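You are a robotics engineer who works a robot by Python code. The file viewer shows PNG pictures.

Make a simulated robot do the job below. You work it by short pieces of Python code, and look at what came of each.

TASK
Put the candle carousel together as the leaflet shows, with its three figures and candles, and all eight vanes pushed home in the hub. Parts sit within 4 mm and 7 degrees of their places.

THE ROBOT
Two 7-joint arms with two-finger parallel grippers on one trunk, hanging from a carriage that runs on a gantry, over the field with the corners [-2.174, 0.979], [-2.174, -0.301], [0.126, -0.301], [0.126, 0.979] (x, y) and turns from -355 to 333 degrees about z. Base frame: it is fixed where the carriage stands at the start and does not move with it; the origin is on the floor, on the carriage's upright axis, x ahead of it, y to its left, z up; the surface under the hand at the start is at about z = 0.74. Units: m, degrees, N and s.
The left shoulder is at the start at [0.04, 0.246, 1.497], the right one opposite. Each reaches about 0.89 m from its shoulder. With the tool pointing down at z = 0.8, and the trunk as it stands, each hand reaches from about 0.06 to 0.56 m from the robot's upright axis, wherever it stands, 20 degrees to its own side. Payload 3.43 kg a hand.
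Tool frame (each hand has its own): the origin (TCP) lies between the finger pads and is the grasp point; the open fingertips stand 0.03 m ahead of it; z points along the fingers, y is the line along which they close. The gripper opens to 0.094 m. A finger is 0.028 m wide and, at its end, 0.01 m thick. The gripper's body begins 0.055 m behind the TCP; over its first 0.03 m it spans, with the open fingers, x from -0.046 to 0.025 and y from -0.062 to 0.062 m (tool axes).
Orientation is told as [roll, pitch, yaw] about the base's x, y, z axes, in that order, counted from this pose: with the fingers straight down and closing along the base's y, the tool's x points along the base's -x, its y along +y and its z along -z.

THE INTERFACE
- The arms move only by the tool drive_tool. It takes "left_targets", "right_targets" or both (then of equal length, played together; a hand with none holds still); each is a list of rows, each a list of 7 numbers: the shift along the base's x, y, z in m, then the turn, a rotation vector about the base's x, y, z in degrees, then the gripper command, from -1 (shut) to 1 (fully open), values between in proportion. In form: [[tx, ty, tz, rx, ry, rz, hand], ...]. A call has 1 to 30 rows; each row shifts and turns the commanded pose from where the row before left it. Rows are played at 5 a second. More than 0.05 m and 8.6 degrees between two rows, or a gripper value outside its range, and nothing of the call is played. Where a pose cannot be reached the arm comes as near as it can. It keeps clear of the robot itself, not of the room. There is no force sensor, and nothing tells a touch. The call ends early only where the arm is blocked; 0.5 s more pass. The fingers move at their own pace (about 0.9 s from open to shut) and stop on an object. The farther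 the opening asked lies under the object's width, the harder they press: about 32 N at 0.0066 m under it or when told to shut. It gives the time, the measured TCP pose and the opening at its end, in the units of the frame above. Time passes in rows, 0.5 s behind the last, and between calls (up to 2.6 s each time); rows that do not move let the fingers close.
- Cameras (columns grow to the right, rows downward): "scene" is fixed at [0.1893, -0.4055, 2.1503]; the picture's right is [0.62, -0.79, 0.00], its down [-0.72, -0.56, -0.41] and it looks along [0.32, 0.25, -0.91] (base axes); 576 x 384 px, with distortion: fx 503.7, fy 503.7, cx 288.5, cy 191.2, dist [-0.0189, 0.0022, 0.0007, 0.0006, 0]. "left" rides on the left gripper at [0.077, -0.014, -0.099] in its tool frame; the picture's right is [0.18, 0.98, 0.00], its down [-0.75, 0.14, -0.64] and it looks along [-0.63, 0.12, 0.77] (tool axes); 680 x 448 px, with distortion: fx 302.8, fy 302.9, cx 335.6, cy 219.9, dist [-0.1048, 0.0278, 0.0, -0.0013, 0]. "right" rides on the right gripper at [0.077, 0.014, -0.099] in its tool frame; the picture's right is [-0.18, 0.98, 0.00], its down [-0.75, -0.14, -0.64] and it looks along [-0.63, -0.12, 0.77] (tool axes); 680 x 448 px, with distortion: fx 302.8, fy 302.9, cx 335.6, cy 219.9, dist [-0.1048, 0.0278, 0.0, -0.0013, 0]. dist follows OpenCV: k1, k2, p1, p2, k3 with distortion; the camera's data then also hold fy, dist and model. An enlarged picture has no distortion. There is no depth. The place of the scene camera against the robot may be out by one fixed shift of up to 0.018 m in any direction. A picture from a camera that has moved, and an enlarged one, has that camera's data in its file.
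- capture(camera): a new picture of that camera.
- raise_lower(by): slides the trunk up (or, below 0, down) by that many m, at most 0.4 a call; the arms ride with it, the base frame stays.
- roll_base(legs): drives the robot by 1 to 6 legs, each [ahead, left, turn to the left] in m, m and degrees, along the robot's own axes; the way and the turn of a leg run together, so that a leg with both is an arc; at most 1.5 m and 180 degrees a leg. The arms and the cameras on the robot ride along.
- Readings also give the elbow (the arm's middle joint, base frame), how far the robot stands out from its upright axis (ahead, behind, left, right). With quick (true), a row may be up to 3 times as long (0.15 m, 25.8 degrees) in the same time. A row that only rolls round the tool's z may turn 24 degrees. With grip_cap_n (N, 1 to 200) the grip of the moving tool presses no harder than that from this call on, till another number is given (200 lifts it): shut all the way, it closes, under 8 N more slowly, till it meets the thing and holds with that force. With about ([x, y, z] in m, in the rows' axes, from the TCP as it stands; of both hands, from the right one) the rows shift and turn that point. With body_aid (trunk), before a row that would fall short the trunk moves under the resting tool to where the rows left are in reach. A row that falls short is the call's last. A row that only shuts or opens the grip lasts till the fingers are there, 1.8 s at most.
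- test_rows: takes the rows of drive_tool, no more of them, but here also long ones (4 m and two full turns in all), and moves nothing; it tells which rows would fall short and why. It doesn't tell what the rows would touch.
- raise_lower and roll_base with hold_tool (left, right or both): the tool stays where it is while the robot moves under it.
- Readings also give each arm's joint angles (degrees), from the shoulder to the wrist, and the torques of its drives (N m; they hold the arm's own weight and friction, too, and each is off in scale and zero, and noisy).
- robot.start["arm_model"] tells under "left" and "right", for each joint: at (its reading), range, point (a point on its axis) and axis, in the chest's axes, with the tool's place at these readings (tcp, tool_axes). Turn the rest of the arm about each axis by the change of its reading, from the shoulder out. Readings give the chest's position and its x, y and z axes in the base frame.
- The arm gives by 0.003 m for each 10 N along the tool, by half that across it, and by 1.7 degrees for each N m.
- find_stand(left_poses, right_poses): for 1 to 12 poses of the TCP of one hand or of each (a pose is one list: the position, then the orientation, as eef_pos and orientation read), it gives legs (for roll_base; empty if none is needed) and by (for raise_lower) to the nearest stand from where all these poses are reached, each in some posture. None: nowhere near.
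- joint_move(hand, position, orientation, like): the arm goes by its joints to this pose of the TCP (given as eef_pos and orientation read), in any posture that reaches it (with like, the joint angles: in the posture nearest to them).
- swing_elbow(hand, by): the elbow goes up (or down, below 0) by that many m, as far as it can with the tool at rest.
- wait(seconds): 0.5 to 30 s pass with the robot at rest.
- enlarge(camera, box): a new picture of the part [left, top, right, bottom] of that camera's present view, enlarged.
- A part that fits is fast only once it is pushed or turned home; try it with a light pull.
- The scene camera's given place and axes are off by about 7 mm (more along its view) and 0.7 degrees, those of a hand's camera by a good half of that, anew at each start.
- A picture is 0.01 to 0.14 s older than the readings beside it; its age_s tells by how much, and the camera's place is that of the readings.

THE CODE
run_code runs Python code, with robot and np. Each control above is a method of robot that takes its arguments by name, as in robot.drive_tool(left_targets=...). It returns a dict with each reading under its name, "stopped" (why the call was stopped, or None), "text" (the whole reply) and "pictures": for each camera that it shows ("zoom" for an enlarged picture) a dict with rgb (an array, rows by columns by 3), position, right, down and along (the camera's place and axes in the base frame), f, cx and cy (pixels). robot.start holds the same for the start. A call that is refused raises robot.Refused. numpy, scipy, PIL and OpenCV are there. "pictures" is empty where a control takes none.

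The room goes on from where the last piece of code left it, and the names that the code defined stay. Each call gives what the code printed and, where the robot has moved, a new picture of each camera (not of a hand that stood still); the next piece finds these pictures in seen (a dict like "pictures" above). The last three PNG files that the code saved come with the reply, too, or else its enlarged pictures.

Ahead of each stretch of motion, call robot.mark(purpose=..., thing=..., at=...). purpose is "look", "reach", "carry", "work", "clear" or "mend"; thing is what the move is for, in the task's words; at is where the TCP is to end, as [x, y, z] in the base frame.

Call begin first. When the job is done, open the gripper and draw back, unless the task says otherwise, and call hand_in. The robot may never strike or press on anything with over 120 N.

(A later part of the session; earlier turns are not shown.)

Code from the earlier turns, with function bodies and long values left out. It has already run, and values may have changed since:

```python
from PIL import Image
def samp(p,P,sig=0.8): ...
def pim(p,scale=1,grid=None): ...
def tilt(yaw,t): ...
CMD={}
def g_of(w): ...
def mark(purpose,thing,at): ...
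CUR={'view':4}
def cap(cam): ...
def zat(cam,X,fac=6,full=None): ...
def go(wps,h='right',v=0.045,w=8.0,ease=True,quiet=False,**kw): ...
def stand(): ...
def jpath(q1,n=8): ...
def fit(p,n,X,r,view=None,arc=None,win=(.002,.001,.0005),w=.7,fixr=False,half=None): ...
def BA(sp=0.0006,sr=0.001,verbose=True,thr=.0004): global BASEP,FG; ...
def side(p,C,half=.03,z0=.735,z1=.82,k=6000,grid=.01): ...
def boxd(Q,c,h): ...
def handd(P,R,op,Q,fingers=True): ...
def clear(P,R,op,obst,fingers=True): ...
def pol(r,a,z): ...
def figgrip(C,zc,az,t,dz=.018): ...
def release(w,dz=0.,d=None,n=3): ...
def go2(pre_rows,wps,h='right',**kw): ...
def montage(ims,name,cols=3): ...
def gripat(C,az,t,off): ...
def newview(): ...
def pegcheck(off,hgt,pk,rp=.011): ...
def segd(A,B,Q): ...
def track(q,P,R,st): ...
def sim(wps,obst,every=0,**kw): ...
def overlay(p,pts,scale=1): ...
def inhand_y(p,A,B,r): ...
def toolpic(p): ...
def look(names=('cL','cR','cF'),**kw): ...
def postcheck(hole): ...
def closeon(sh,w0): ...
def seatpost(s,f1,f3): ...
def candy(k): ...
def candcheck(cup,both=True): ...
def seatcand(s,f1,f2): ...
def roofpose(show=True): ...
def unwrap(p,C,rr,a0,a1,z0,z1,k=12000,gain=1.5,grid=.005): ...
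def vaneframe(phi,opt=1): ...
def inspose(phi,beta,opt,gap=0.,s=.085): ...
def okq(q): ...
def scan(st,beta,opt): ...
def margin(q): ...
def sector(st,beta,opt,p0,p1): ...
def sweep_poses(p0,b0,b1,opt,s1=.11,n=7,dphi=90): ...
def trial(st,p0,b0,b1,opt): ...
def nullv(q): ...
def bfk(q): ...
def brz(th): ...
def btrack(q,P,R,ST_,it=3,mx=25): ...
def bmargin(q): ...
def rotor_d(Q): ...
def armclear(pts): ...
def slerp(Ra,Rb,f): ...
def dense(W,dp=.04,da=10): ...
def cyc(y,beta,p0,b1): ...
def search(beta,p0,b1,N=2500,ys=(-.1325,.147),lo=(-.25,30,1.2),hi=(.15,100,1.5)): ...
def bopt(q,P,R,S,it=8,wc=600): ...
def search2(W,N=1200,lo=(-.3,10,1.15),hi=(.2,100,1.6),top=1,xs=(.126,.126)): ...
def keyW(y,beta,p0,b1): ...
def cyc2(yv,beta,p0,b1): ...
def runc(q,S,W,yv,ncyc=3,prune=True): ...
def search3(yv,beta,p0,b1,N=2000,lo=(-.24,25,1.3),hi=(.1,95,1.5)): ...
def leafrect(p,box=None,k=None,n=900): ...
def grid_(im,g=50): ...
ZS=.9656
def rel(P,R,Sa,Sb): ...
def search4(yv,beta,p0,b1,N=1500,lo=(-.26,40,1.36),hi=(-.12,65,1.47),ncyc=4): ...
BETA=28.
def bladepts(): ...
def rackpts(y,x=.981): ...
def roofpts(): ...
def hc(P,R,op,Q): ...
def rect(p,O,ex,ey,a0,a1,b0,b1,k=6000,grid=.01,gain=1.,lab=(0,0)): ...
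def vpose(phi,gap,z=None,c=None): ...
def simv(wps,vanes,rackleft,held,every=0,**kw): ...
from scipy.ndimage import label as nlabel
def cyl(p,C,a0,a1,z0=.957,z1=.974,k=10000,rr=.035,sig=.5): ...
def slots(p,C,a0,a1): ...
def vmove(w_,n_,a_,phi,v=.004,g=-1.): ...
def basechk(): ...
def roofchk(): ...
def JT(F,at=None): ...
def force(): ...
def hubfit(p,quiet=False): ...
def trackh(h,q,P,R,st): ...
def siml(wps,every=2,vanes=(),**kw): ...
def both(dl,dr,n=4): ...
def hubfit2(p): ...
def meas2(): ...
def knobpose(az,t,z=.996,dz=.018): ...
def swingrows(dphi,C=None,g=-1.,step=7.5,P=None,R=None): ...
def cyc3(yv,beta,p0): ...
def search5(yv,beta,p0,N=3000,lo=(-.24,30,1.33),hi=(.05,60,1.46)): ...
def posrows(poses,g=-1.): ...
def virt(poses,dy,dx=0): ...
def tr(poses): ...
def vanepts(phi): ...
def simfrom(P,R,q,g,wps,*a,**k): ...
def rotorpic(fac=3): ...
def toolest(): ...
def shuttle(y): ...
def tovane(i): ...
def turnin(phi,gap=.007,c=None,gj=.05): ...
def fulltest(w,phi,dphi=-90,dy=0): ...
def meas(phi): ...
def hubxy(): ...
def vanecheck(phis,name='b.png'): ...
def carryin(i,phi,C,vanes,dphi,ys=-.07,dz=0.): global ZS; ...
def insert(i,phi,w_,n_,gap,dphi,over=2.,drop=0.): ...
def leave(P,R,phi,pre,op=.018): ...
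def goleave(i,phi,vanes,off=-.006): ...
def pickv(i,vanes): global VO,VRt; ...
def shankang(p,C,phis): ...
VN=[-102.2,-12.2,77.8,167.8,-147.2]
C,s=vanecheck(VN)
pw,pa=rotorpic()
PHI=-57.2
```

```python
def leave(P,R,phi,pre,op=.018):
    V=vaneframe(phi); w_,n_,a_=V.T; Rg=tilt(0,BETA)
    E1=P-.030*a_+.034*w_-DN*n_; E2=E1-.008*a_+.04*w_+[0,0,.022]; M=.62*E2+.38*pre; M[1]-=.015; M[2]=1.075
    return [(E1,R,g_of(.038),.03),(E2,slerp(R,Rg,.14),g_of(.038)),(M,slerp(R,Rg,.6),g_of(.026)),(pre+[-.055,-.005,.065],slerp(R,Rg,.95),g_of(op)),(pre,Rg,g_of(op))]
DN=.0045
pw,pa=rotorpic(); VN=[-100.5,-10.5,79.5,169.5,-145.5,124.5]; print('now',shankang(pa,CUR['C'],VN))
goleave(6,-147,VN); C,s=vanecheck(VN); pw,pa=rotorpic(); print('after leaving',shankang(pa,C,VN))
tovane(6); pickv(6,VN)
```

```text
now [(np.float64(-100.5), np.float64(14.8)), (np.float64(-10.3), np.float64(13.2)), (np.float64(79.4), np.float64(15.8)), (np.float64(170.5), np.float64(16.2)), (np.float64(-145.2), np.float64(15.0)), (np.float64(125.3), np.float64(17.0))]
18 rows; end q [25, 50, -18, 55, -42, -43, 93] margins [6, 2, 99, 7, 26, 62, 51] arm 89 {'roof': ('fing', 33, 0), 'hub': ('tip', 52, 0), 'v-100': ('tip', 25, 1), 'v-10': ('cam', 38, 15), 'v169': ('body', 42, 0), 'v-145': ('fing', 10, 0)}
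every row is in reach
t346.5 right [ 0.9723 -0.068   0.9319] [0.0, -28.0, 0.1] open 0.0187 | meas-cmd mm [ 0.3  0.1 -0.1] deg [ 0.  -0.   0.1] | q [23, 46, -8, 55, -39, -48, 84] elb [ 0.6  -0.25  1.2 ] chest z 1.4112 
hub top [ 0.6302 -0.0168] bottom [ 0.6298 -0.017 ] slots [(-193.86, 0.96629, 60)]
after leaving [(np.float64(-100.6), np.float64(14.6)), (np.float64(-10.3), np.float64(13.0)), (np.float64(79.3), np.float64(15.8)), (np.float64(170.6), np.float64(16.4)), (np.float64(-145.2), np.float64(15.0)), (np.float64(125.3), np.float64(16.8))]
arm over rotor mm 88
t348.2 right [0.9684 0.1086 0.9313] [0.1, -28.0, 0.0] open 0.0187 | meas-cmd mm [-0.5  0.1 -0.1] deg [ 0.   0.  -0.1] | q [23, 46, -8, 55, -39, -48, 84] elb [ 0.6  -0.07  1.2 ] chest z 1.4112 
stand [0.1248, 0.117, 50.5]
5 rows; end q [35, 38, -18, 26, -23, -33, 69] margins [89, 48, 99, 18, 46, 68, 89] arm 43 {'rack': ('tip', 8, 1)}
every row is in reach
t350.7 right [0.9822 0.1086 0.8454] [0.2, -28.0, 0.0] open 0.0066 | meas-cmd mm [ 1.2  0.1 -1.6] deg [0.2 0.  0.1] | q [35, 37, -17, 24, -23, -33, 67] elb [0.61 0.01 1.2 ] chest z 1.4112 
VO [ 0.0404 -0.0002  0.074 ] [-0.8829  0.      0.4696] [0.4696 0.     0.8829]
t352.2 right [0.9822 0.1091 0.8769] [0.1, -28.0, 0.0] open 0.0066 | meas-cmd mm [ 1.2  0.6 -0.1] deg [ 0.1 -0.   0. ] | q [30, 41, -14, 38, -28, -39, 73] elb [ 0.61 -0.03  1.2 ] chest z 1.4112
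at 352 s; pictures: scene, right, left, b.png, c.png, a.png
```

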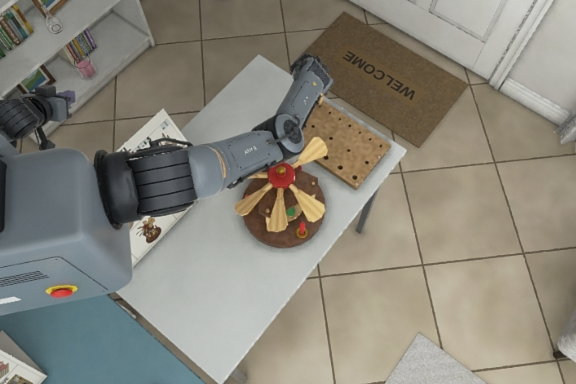

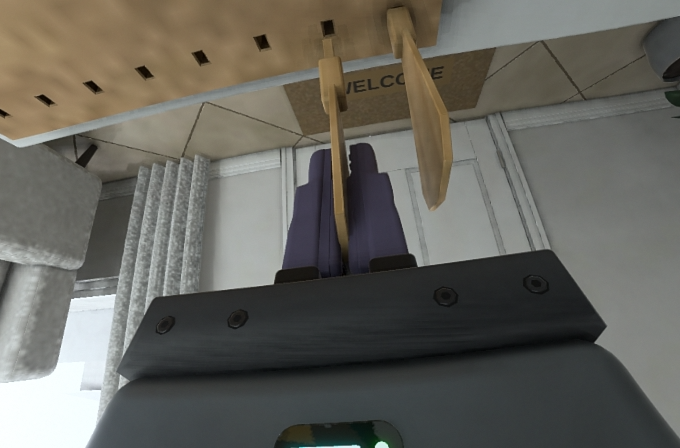

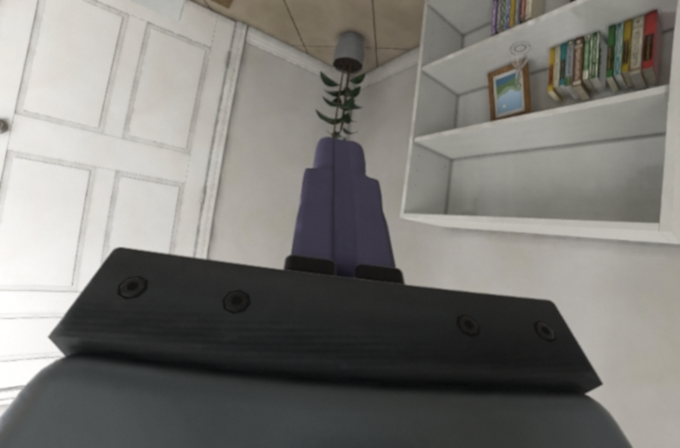

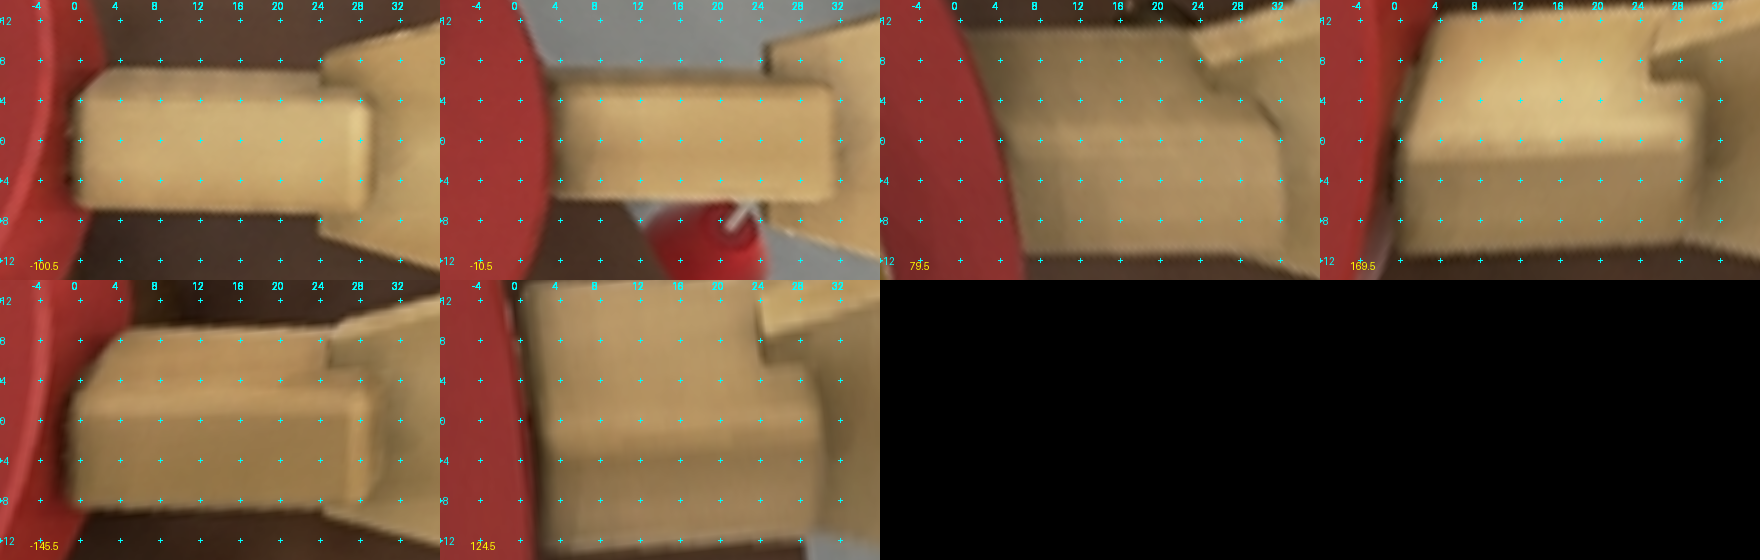

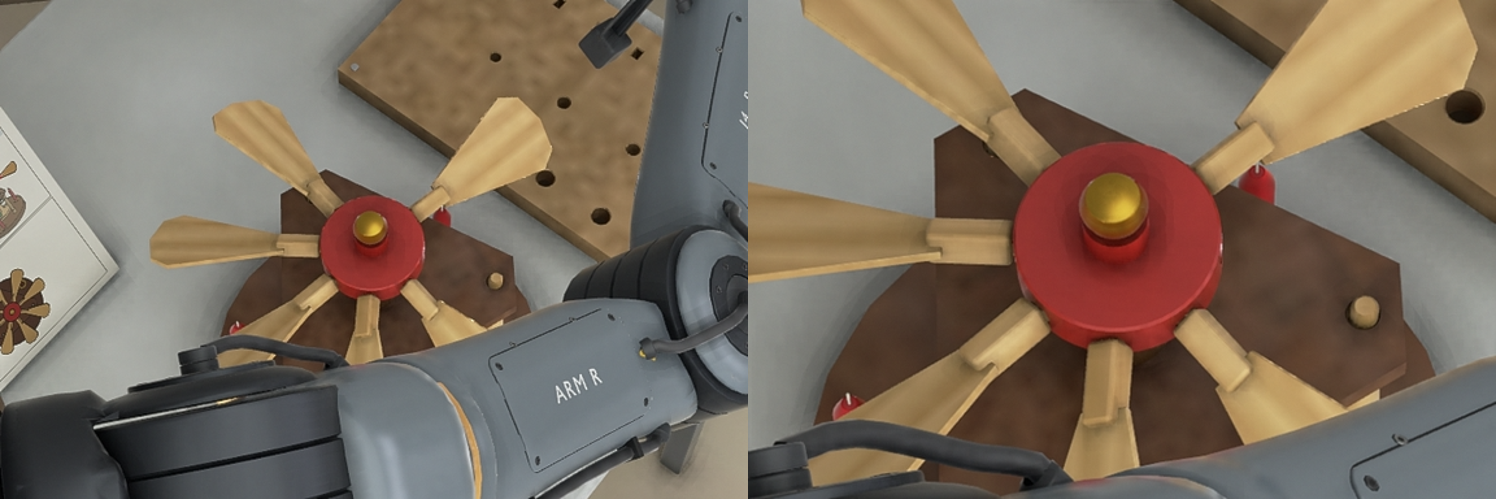

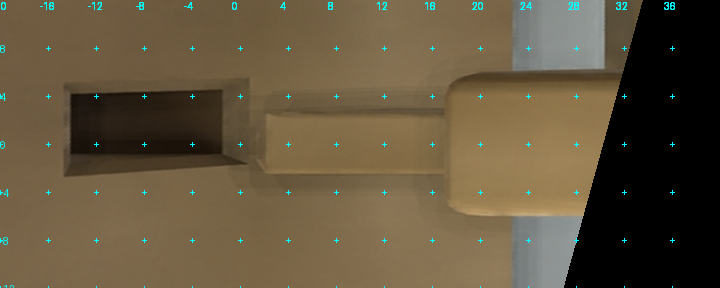

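```python
PHI=-54.8; carryin(6,PHI,np.array([.63,-.0169]),VN,-93,ys=-.065,dz=.001)
```

```text
arm over rotor mm 50
t354.1 right [ 0.9827 -0.0772  0.8767] [0.1, -28.0, -0.1] open 0.0066 | meas-cmd mm [ 1.3  0.2 -0.6] deg [ 0.  0. -0.] | q [30, 41, -14, 38, -28, -39, 73] elb [ 0.6  -0.21  1.2 ] chest z 1.4109 
stand [0.1237, -0.0675, 49.7]
17 rows; end q [-5, 55, -24, 47, -44, 96, 64] margins [53, 53, 99, 29, 23, 14, 90] arm 65 {'roof': ('fing', 45, 16), 'hub': ('VANE', 9, 16), 'v-100': ('VANE', 22, 16), 'v-10': ('VANE', 22, 16), 'v79': ('VANE', 52, 16), 'v169': ('VANE', 52, 16), 'v-145': ('VANE', 40, 16), 'v124': ('VANE', 58, 16)}
every row is in reach
ok
t358.0 right [ 0.7139 -0.1352  0.9669] [104.9, -26.2, 3.7] open 0.0066 | meas-cmd mm [ 0.1 -0.8 -0.4] deg [-0.2 -0.  -0.1] | q [-5, 55, -24, 47, -44, 96, 64] elb [ 0.55 -0.36  1.2 ] chest z 1.411 
hub top [ 0.6302 -0.0169] bottom [ 0.6299 -0.0171] slots [(-193.64, 0.96645, 56)]
at 358 s; pictures: scene, right, left, a.png
```

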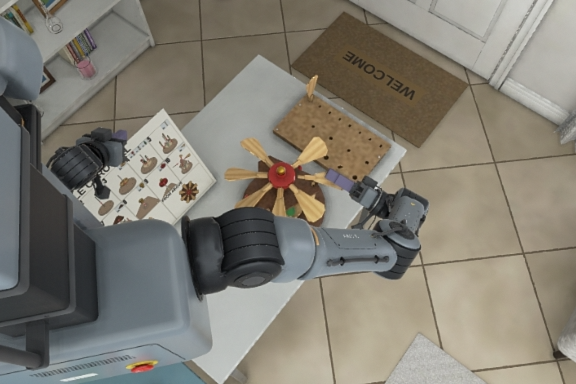

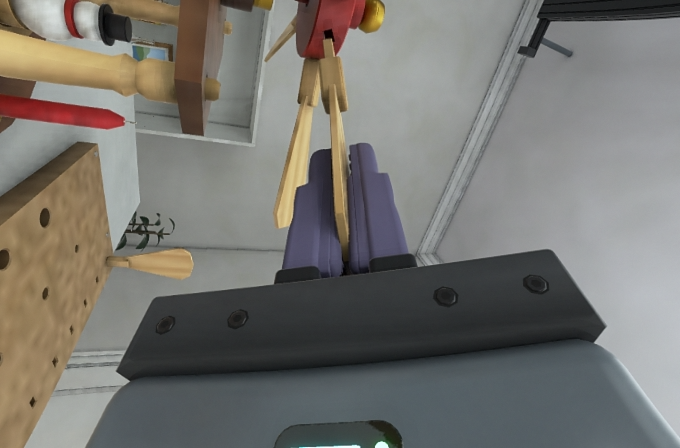

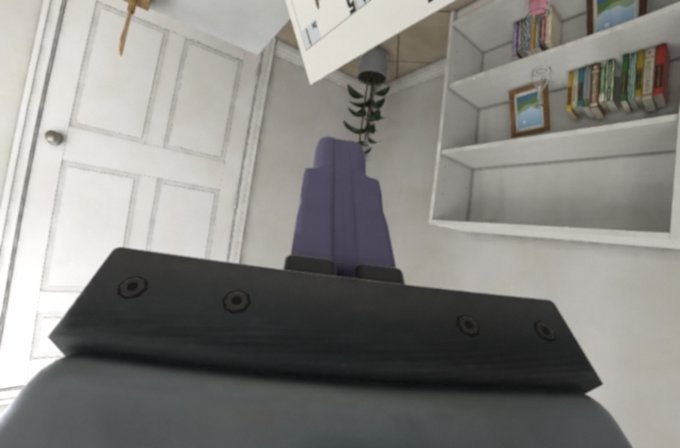

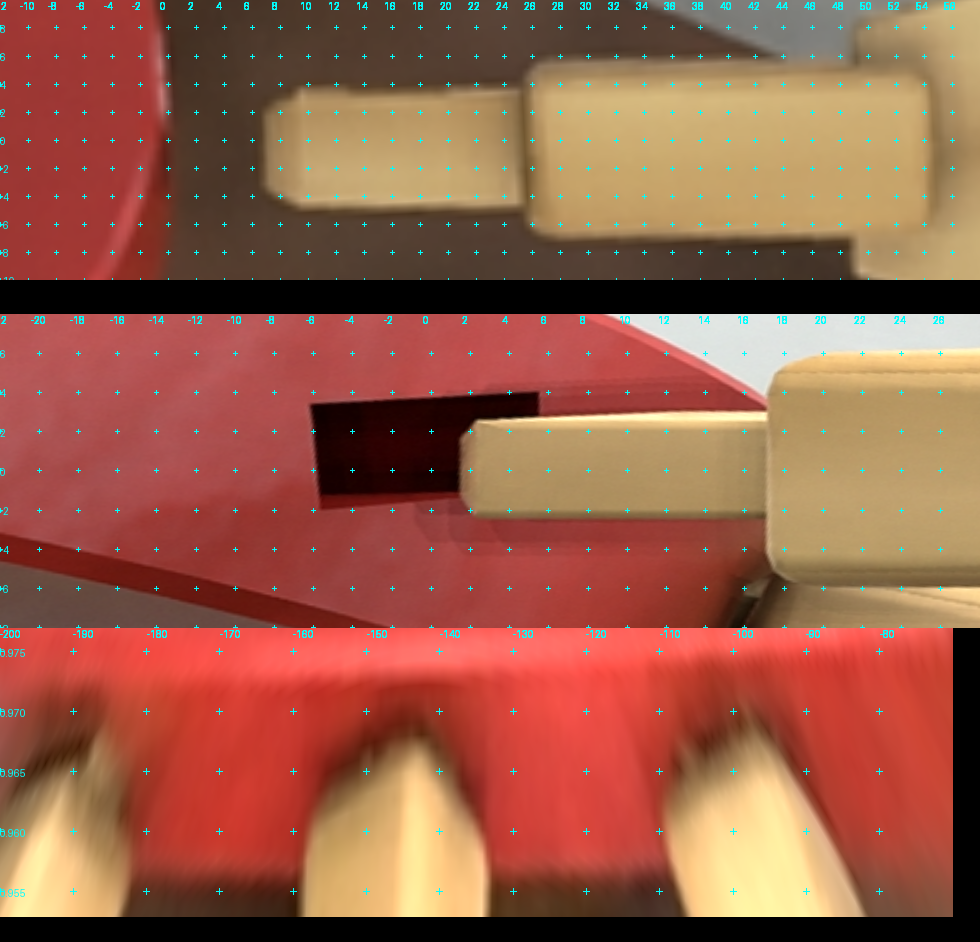

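```python
insert(6,PHI,1.3,.5,6.9,-92,drop=.9)
```

```text
hub moved mm [-0.   0.6]
hub at home mm 1.7
t364.9 right [ 0.5352 -0.0839  0.9664] [105.2, -26.4, -88.4] open 0.0066 | meas-cmd mm [ 0.5 -1.  -1. ] deg [-0.2 -0.  -0. ] | q [-39, -8, -10, 96, 57, 43, 82] elb [ 0.18 -0.3   1.13] chest z 1.411 
hub top [ 0.6304 -0.0164] bottom [ 0.6305 -0.0161] slots [(-100.25, 0.96956, 70)]
at 366 s; pictures: scene, right, a.png
```

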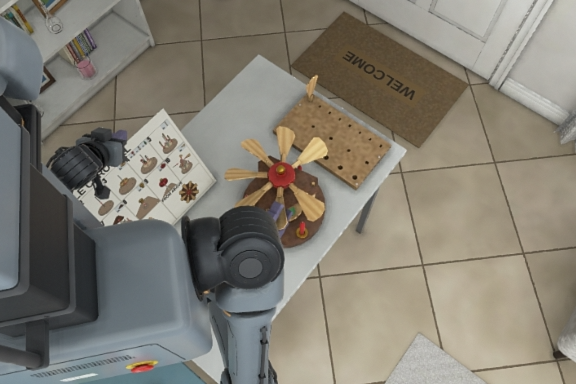

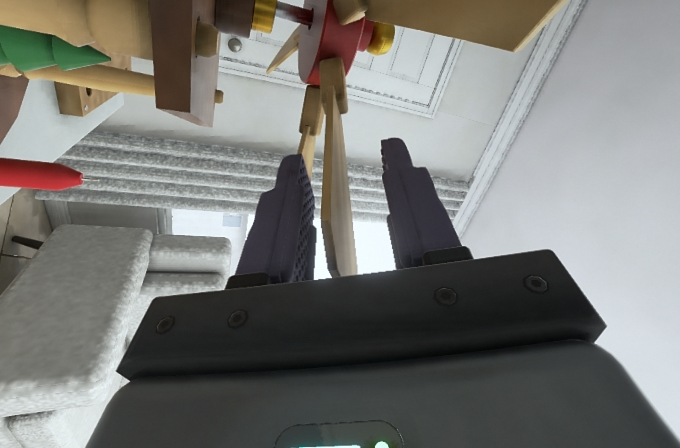

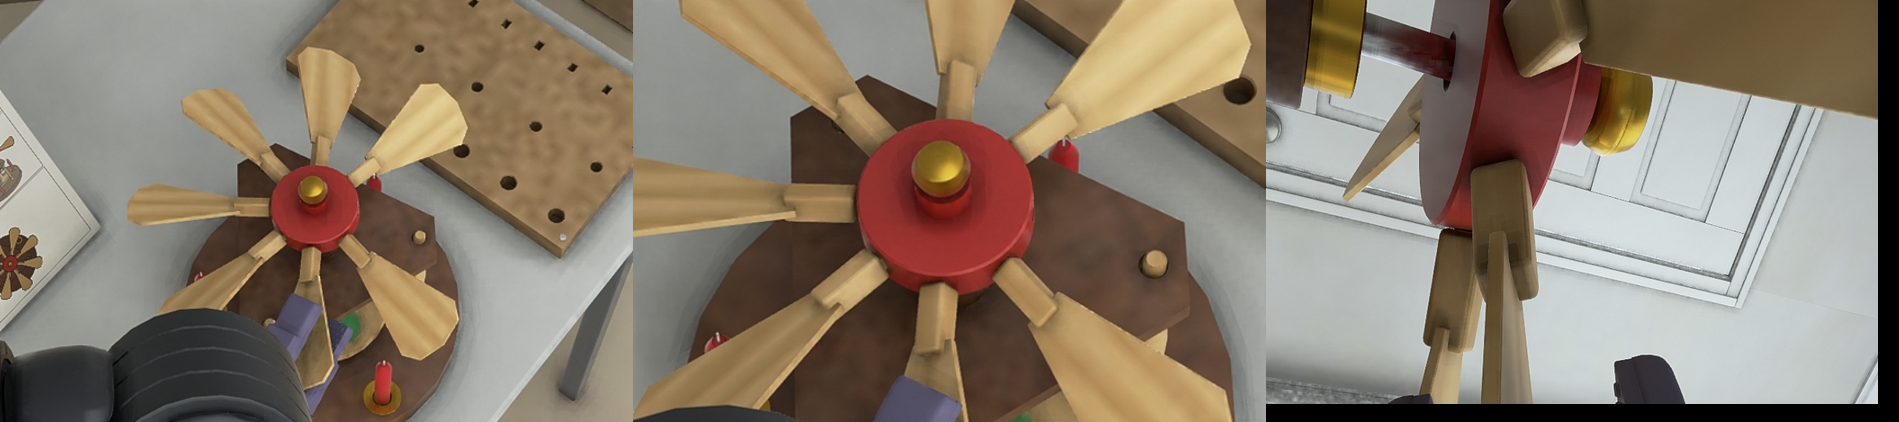

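```python
DN=.001
VN=[-100.5,-10.5,79.5,169.5,-145.5,124.5,34.5]
goleave(7,-146.5,VN); C,s=vanecheck(VN); pw,pa=rotorpic(); print('after leaving',shankang(pa,C,VN))
tovane(7); pickv(7,VN)
```

```text
18 rows; end q [26, 48, -16, 53, -41, -44, 90] margins [7, 2, 99, 7, 27, 61, 55] arm 89 {'roof': ('fing', 35, 0), 'hub': ('tip', 52, 0), 'v-100': ('tip', 26, 0), 'v-10': ('cam', 39, 15), 'v169': ('body', 44, 0), 'v-145': ('fing', 8, 2)}
every row is in reach
t370.3 right [ 0.9704 -0.0743  0.9325] [0.1, -28.0, -0.1] open 0.0176 | meas-cmd mm [-1.6 -0.5  0.5] deg [ 0.1 -0.  -0.1] | q [23, 46, -9, 54, -39, -48, 83] elb [ 0.6  -0.26  1.2 ] chest z 1.4107 
hub top [ 0.6304 -0.0163] bottom [ 0.6305 -0.0161] slots [(-194.0, 0.96796, 66)]
after leaving [(np.float64(-99.9), np.float64(14.6)), (np.float64(-10.8), np.float64(13.0)), (np.float64(80.0), np.float64(15.6)), (np.float64(170.0), np.float64(16.2)), (np.float64(-145.5), np.float64(15.2)), (np.float64(125.6), np.float64(16.8)), (np.float64(32.7), np.float64(11.0))]
arm over rotor mm 88
t372.3 right [0.9712 0.147  0.9319] [0.1, -27.9, -0.1] open 0.0176 | meas-cmd mm [ 0.4 -0.9  0.1] deg [ 0.   0.  -0.1] | q [24, 46, -9, 54, -39, -48, 83] elb [ 0.6  -0.03  1.21] chest z 1.4112 
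stand [0.1215, 0.1529, 50.1]
5 rows; end q [36, 37, -18, 25, -23, -33, 68] margins [90, 47, 99, 17, 47, 68, 90] arm 57 {'rack': ('tip', 8, 1)}
every row is in reach
t375.7 right [0.9806 0.1484 0.8477] [0.2, -28.0, 0.0] open 0.0068 | meas-cmd mm [-0.4 -0.1  0.7] deg [0.2 0.  0.1] | q [35, 37, -17, 25, -23, -33, 67] elb [0.6  0.04 1.2 ] chest z 1.4112 
VO [ 0.0404 -0.0002  0.0761] [-0.8823  0.      0.4706] [0.4706 0.     0.8823]
t376.8 right [0.9803 0.1469 0.8775] [-0.3, -28.1, 0.0] open 0.0068 | meas-cmd mm [-0.7 -1.6  0.5] deg [-0.3 -0.1 -0.1] | q [30, 41, -14, 38, -28, -40, 73] elb [0.6  0.01 1.2 ] chest z 1.4112
at 377 s; pictures: scene, right, left, b.png, c.png, a.png
```

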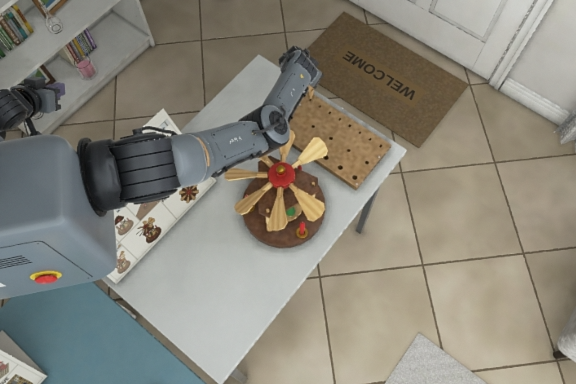

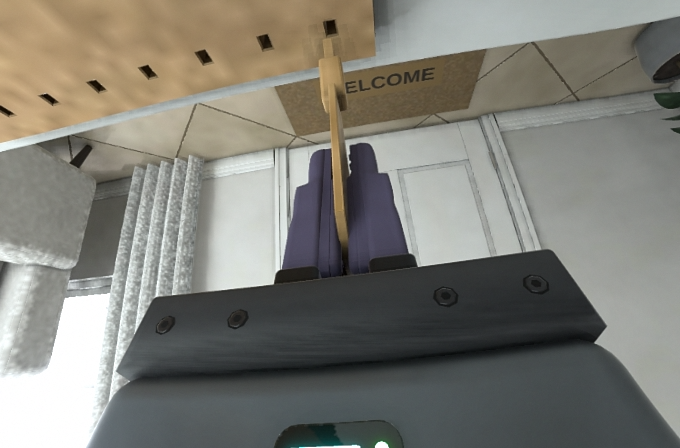

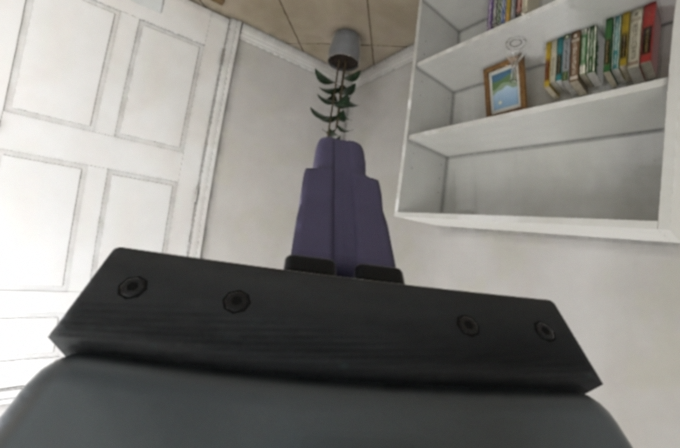

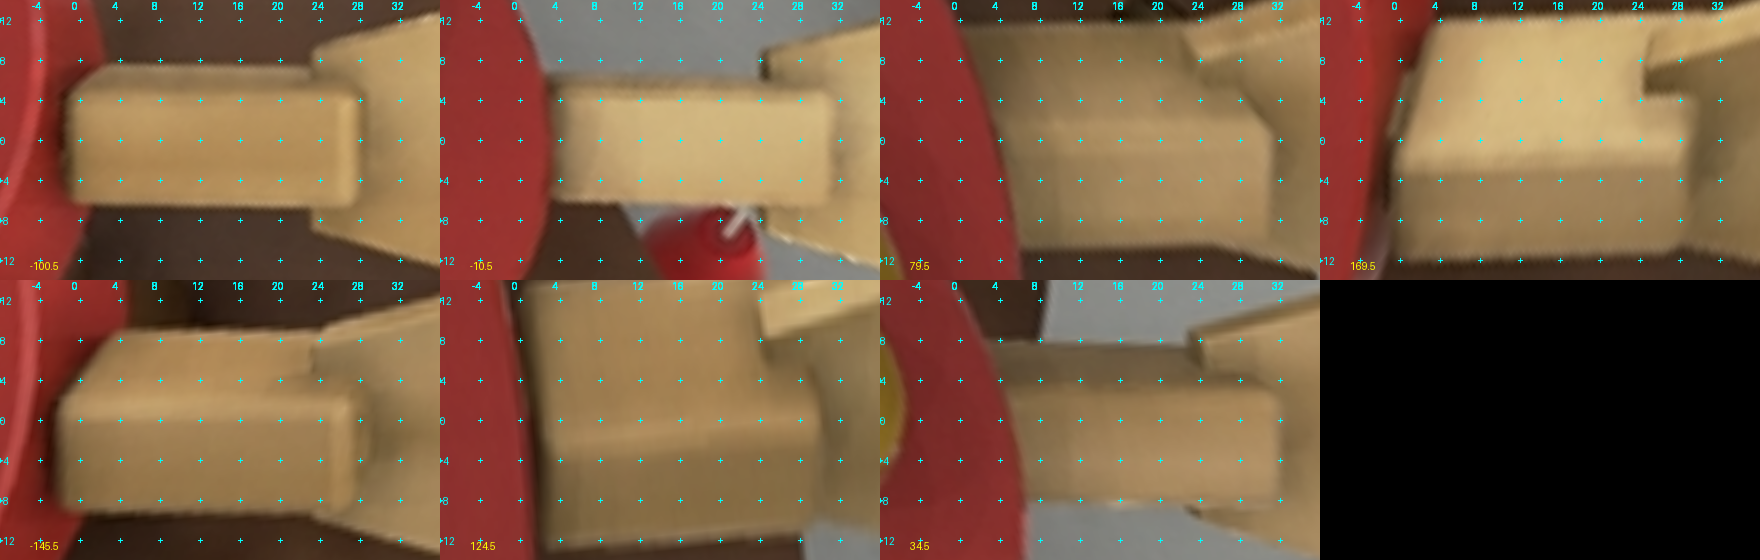

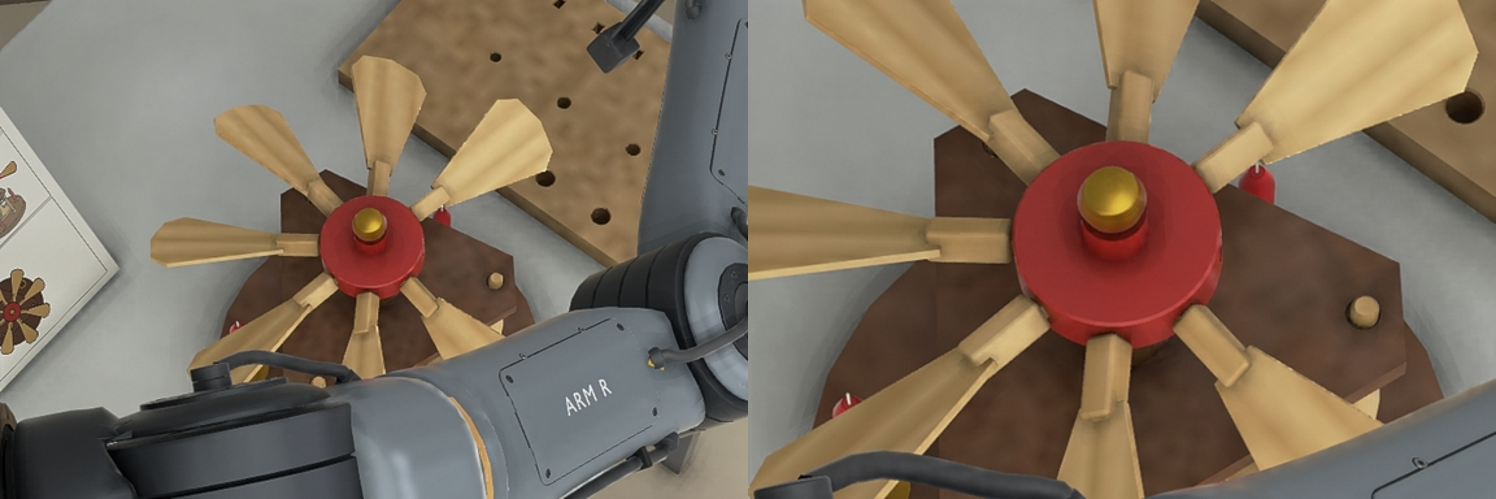

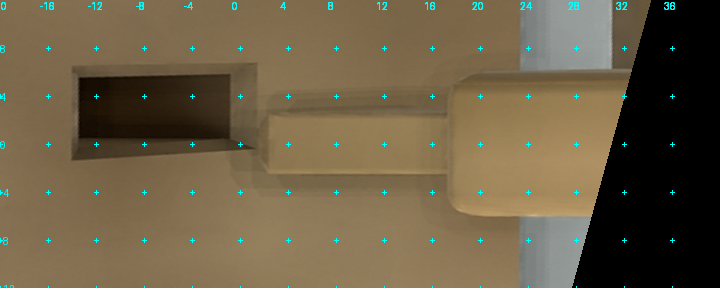

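```python
PHI=-54.7; carryin(7,PHI,np.array([.6304,-.0163]),VN,0,ys=-.07,dz=.0018)
```

```text
arm over rotor mm 50
t378.8 right [ 0.9839 -0.0772  0.8759] [-0.3, -28.1, 0.0] open 0.0068 | meas-cmd mm [-0.1 -0.  -0.1] deg [-0.  -0.  -0.1] | q [30, 41, -15, 37, -28, -40, 73] elb [ 0.61 -0.21  1.2 ] chest z 1.4106 
stand [0.1246, -0.0678, 50.1]
17 rows; end q [-6, 55, -24, 48, -45, 95, 63] margins [52, 53, 99, 30, 23, 14, 90] arm 65 {'roof': ('VANE', 46, 12), 'hub': ('VANE', 8, 16), 'v-100': ('VANE', 23, 16), 'v-10': ('VANE', 21, 16), 'v79': ('VANE', 51, 16), 'v169': ('VANE', 52, 16), 'v-145': ('VANE', 40, 16), 'v124': ('VANE', 58, 16), 'v34': ('VANE', 39, 16)}
every row is in reach
ok
t383.3 right [ 0.7163 -0.1343  0.9698] [105.1, -26.4, 3.9] open 0.0068 | meas-cmd mm [1.6 1.4 2.3] deg [-0.1 -0.2  0.2] | q [-6, 55, -24, 48, -45, 95, 64] elb [ 0.55 -0.36  1.2 ] chest z 1.4106 
hub top [ 0.6305 -0.0164] bottom [ 0.6304 -0.0161] slots [(-193.87, 0.96796, 66)]
at 383 s; pictures: scene, right, left, a.png
```

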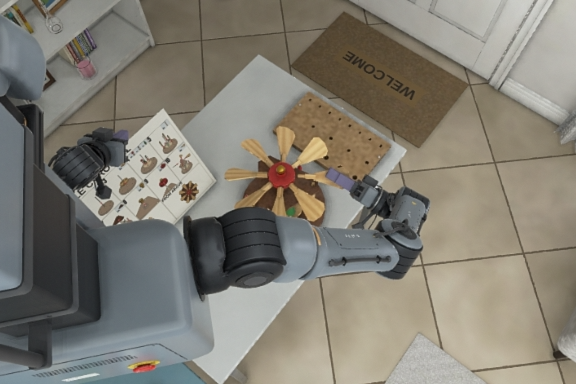

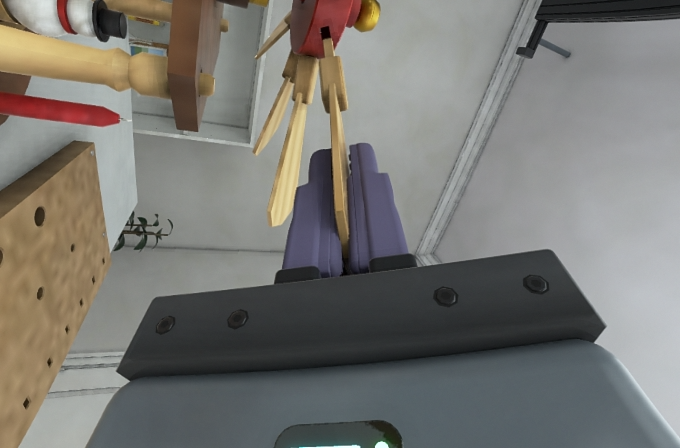

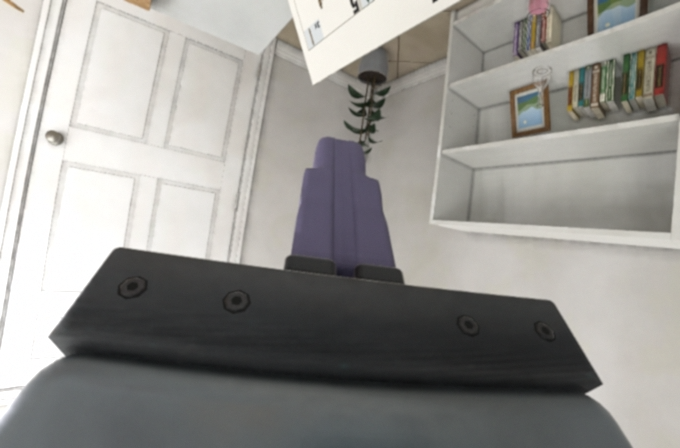

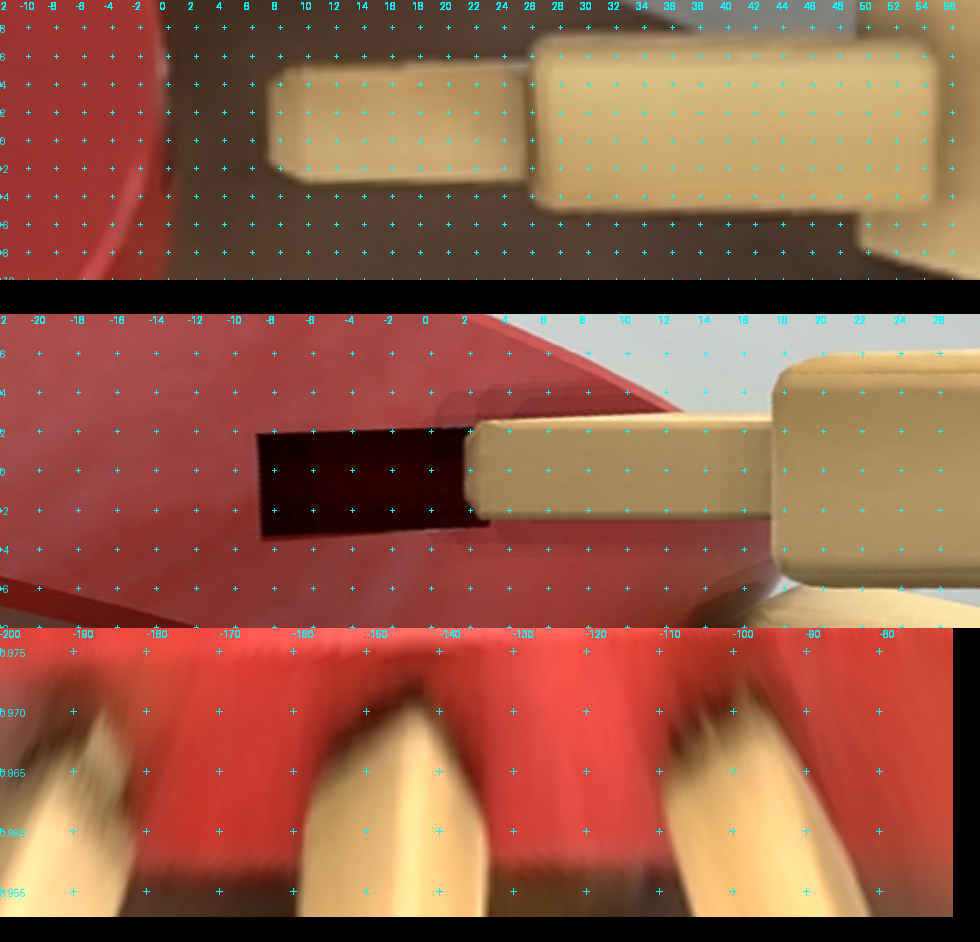

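```python
insert(7,PHI,-.6,-.8,7.1,0,drop=1.8)
```

```text
hub moved mm [-0.   0.4]
hub at home mm 2.3
hub top [ 0.6302 -0.017 ] bottom [ 0.6301 -0.017 ] slots []
at 387 s; pictures: scene, right, a.png
```

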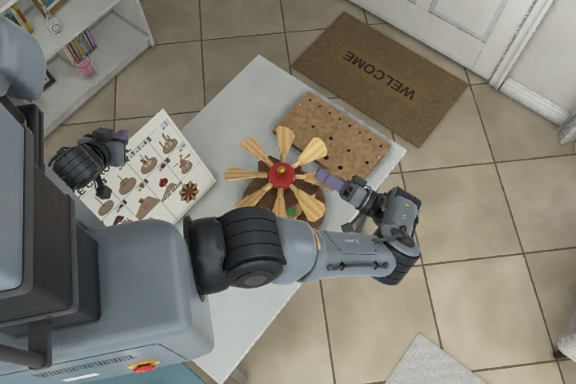

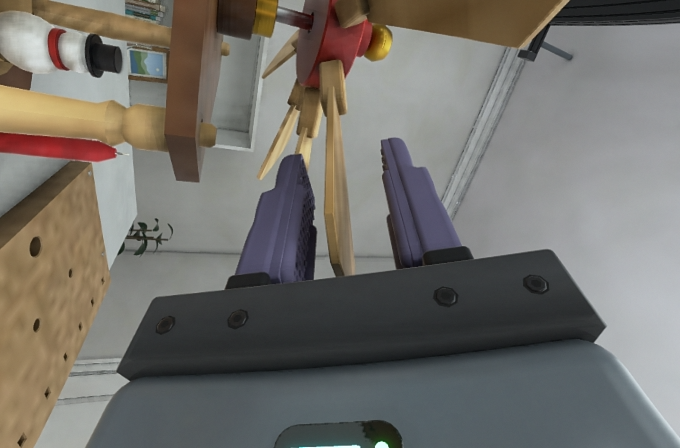

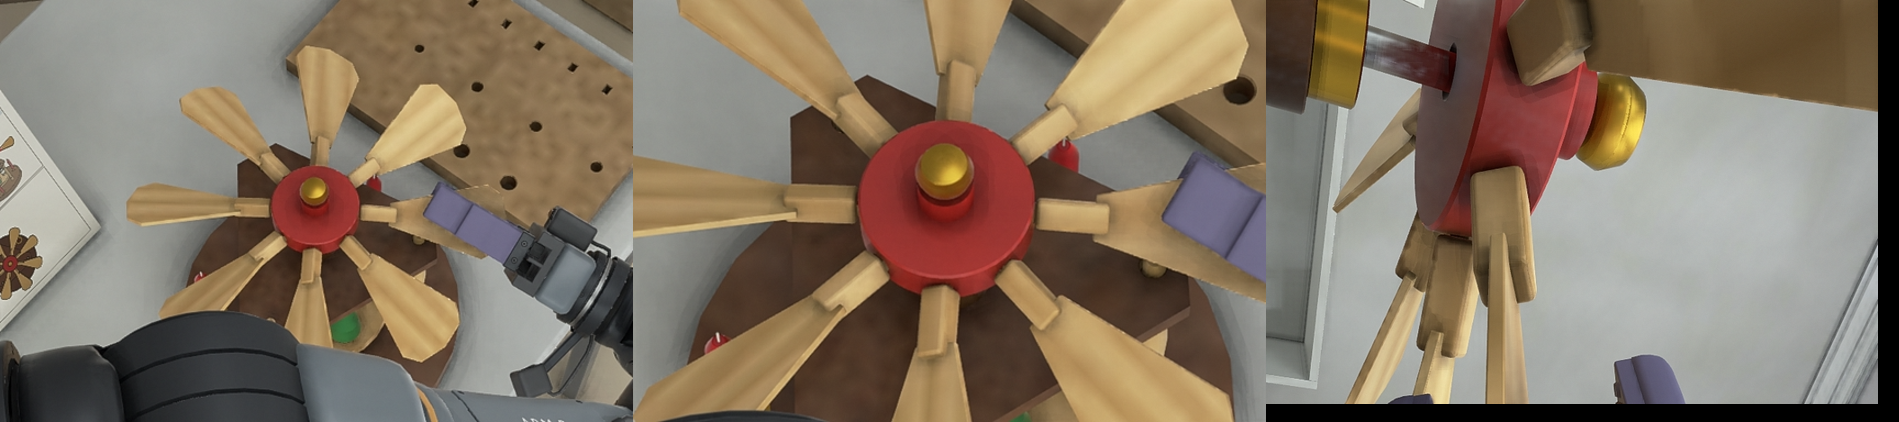

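```python
VN=[-54.7+45*k for k in range(-3,5)]
C,s=vanecheck(VN)
P,R=CMD['right']; V=vaneframe(PHI); w_,n_,a_=V.T
RE=tilt(85,58); PE=np.array([.63,-.31,.99])
wE=[(P-.045*a_-.012*w_,R,g_of(.04),.03),(P-.085*a_-.03*w_+[0,0,.005],slerp(R,RE,.1),g_of(.05)),(np.array([.68,-.285,.98]),slerp(R,RE,.6),g_of(.075)),(PE,RE,1.)]
simv(wE,VN,[],False,every=2)
```

```text
hub top [ 0.6302 -0.017 ] bottom [ 0.6301 -0.017 ] slots []
0 [-7, 53, -21, 51, -47, 92, 61] [ 0.55 -0.37  1.2 ]
2 [-5, 57, -31, 42, -37, 101, 64] [ 0.56 -0.37  1.21]
4 [-19, 63, -19, 50, -43, 93, 48] [ 0.55 -0.41  1.25]
6 [-40, 63, 6, 60, -55, 79, 28] [ 0.53 -0.45  1.27]
8 [-57, 54, 31, 72, -61, 62, 18] [ 0.47 -0.49  1.29]
10 [-66, 43, 44, 87, -57, 47, 13] [ 0.4  -0.51  1.29]
12 [-66, 34, 50, 94, -59, 37, 6] [ 0.35 -0.51  1.28]
13 rows; end q [-66, 34, 50, 94, -59, 37, 6] margins [0, 44, 97, 34, 23, 14, 99] arm 94 {'roof': ('fing', 21, 0), 'hub': ('tip', 55, 0), 'v-99': ('fing', 43, 0), 'v-54': ('fing', 12, 0), 'v-9': ('tip', 29, 0)}
every row is in reach
at 387 s; pictures: scene, b.png, c.png
```

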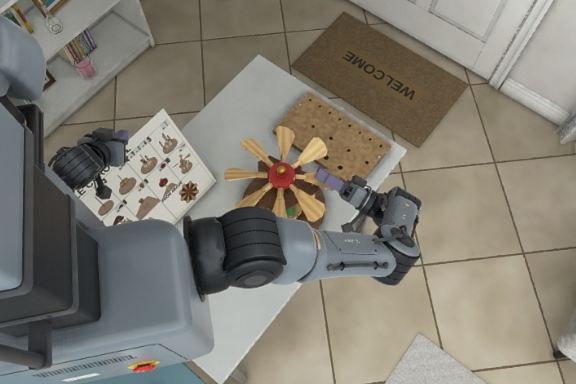

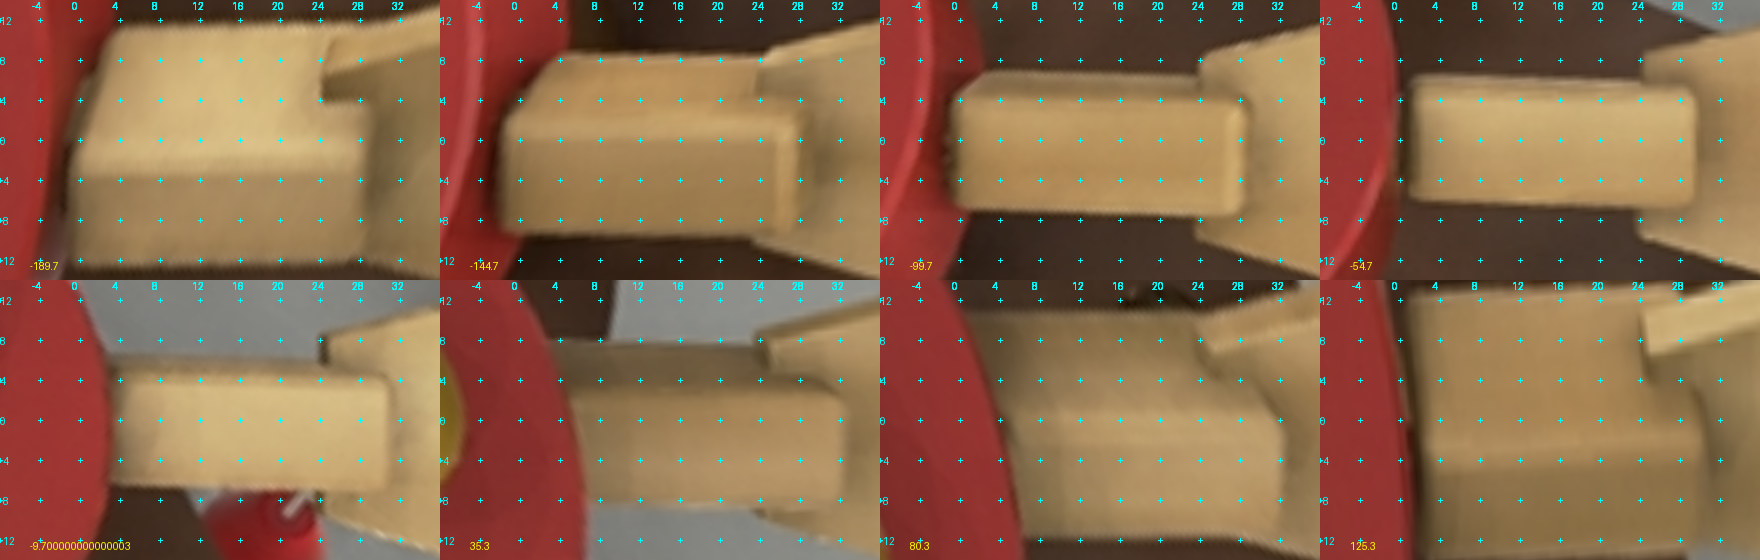

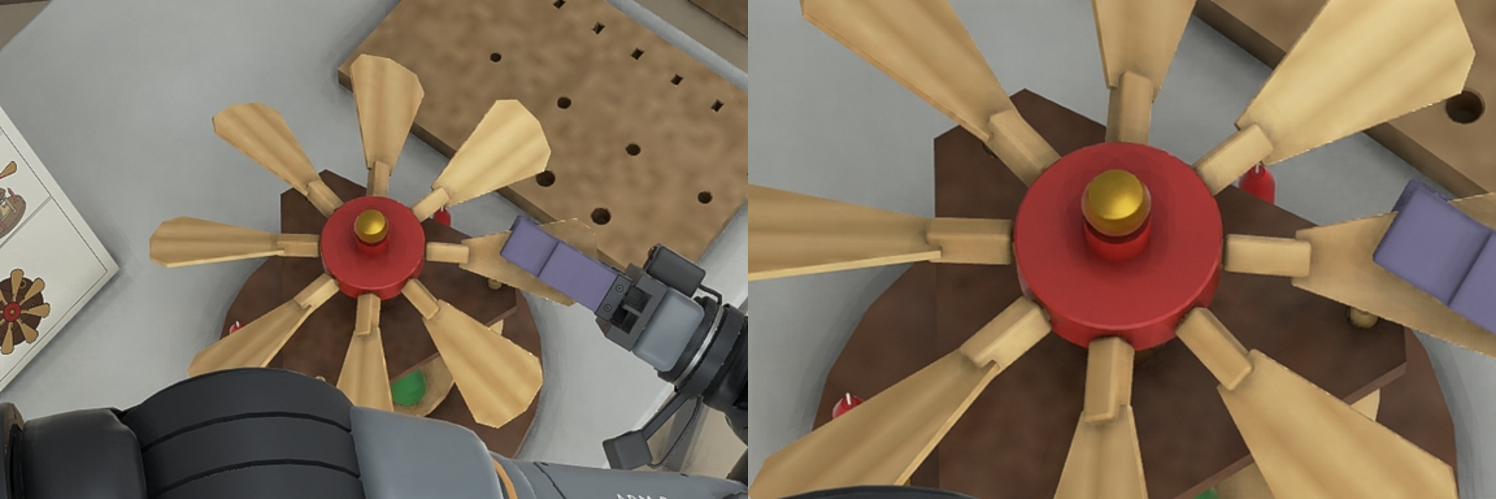

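```python
RE=tilt(78,60); PE=np.array([.73,-.29,.965])
wE=[(P-.045*a_-.012*w_,R,g_of(.04),.03),(P-.085*a_-.025*w_+[0,0,.005],slerp(R,RE,.12),g_of(.05)),(PE,RE,1.)]
ok,best=simv(wE,VN,[],False,every=2); assert ok and min(v[1] for v in best.values())>=10
mark('clear','carousel',PE); go(wE)
newview(); pr=cap('right'); pz=zat('right',pol(0,0,.88),2.4,pr); pz2=zat('right',pol(0,0,.81),3.6,pr); pz3=zat('right',pol(0,0,.955),3,pr)
f180=lambda p,s:pim(p,s).rotate(190,resample=Image.BICUBIC)
montage([f180(pz,1.35),f180(pz2,1.35),f180(pz3,1.35),pim(rotorpic(2.6)[0],1.5)],'a.png',2)
```

```text
0 [-7, 53, -21, 51, -47, 92, 61] [ 0.55 -0.37  1.2 ]
2 [-5, 57, -29, 43, -38, 100, 64] [ 0.56 -0.37  1.21]
4 [-15, 61, -20, 48, -42, 91, 51] [ 0.55 -0.4   1.24]
6 [-30, 61, 0, 55, -51, 77, 36] [ 0.54 -0.43  1.25]
8 [-43, 56, 21, 65, -53, 60, 27] [ 0.5  -0.46  1.26]
10 [-53, 50, 35, 75, -49, 47, 22] [ 0.45 -0.48  1.27]
12 [-57, 46, 40, 81, -45, 40, 18] [ 0.43 -0.5   1.27]
13 rows; end q [-57, 46, 40, 81, -45, 40, 18] margins [9, 56, 99, 35, 31, 15, 99] arm 94 {'roof': ('fing', 21, 0), 'hub': ('tip', 55, 0), 'v-99': ('fing', 43, 0), 'v-54': ('fing', 12, 0), 'v-9': ('tip', 28, 0)}
every row is in reach
t390.1 right [ 0.7301 -0.2887  0.9663] [0.0, -60.0, 77.9] open 0.0925 | meas-cmd mm [0.1 1.3 1.3] deg [ 0.   0.  -0.1] | q [-58, 46, 40, 81, -45, 40, 18] elb [ 0.43 -0.49  1.27] chest z 1.4102
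at 390 s; pictures: scene, right, a.png
```

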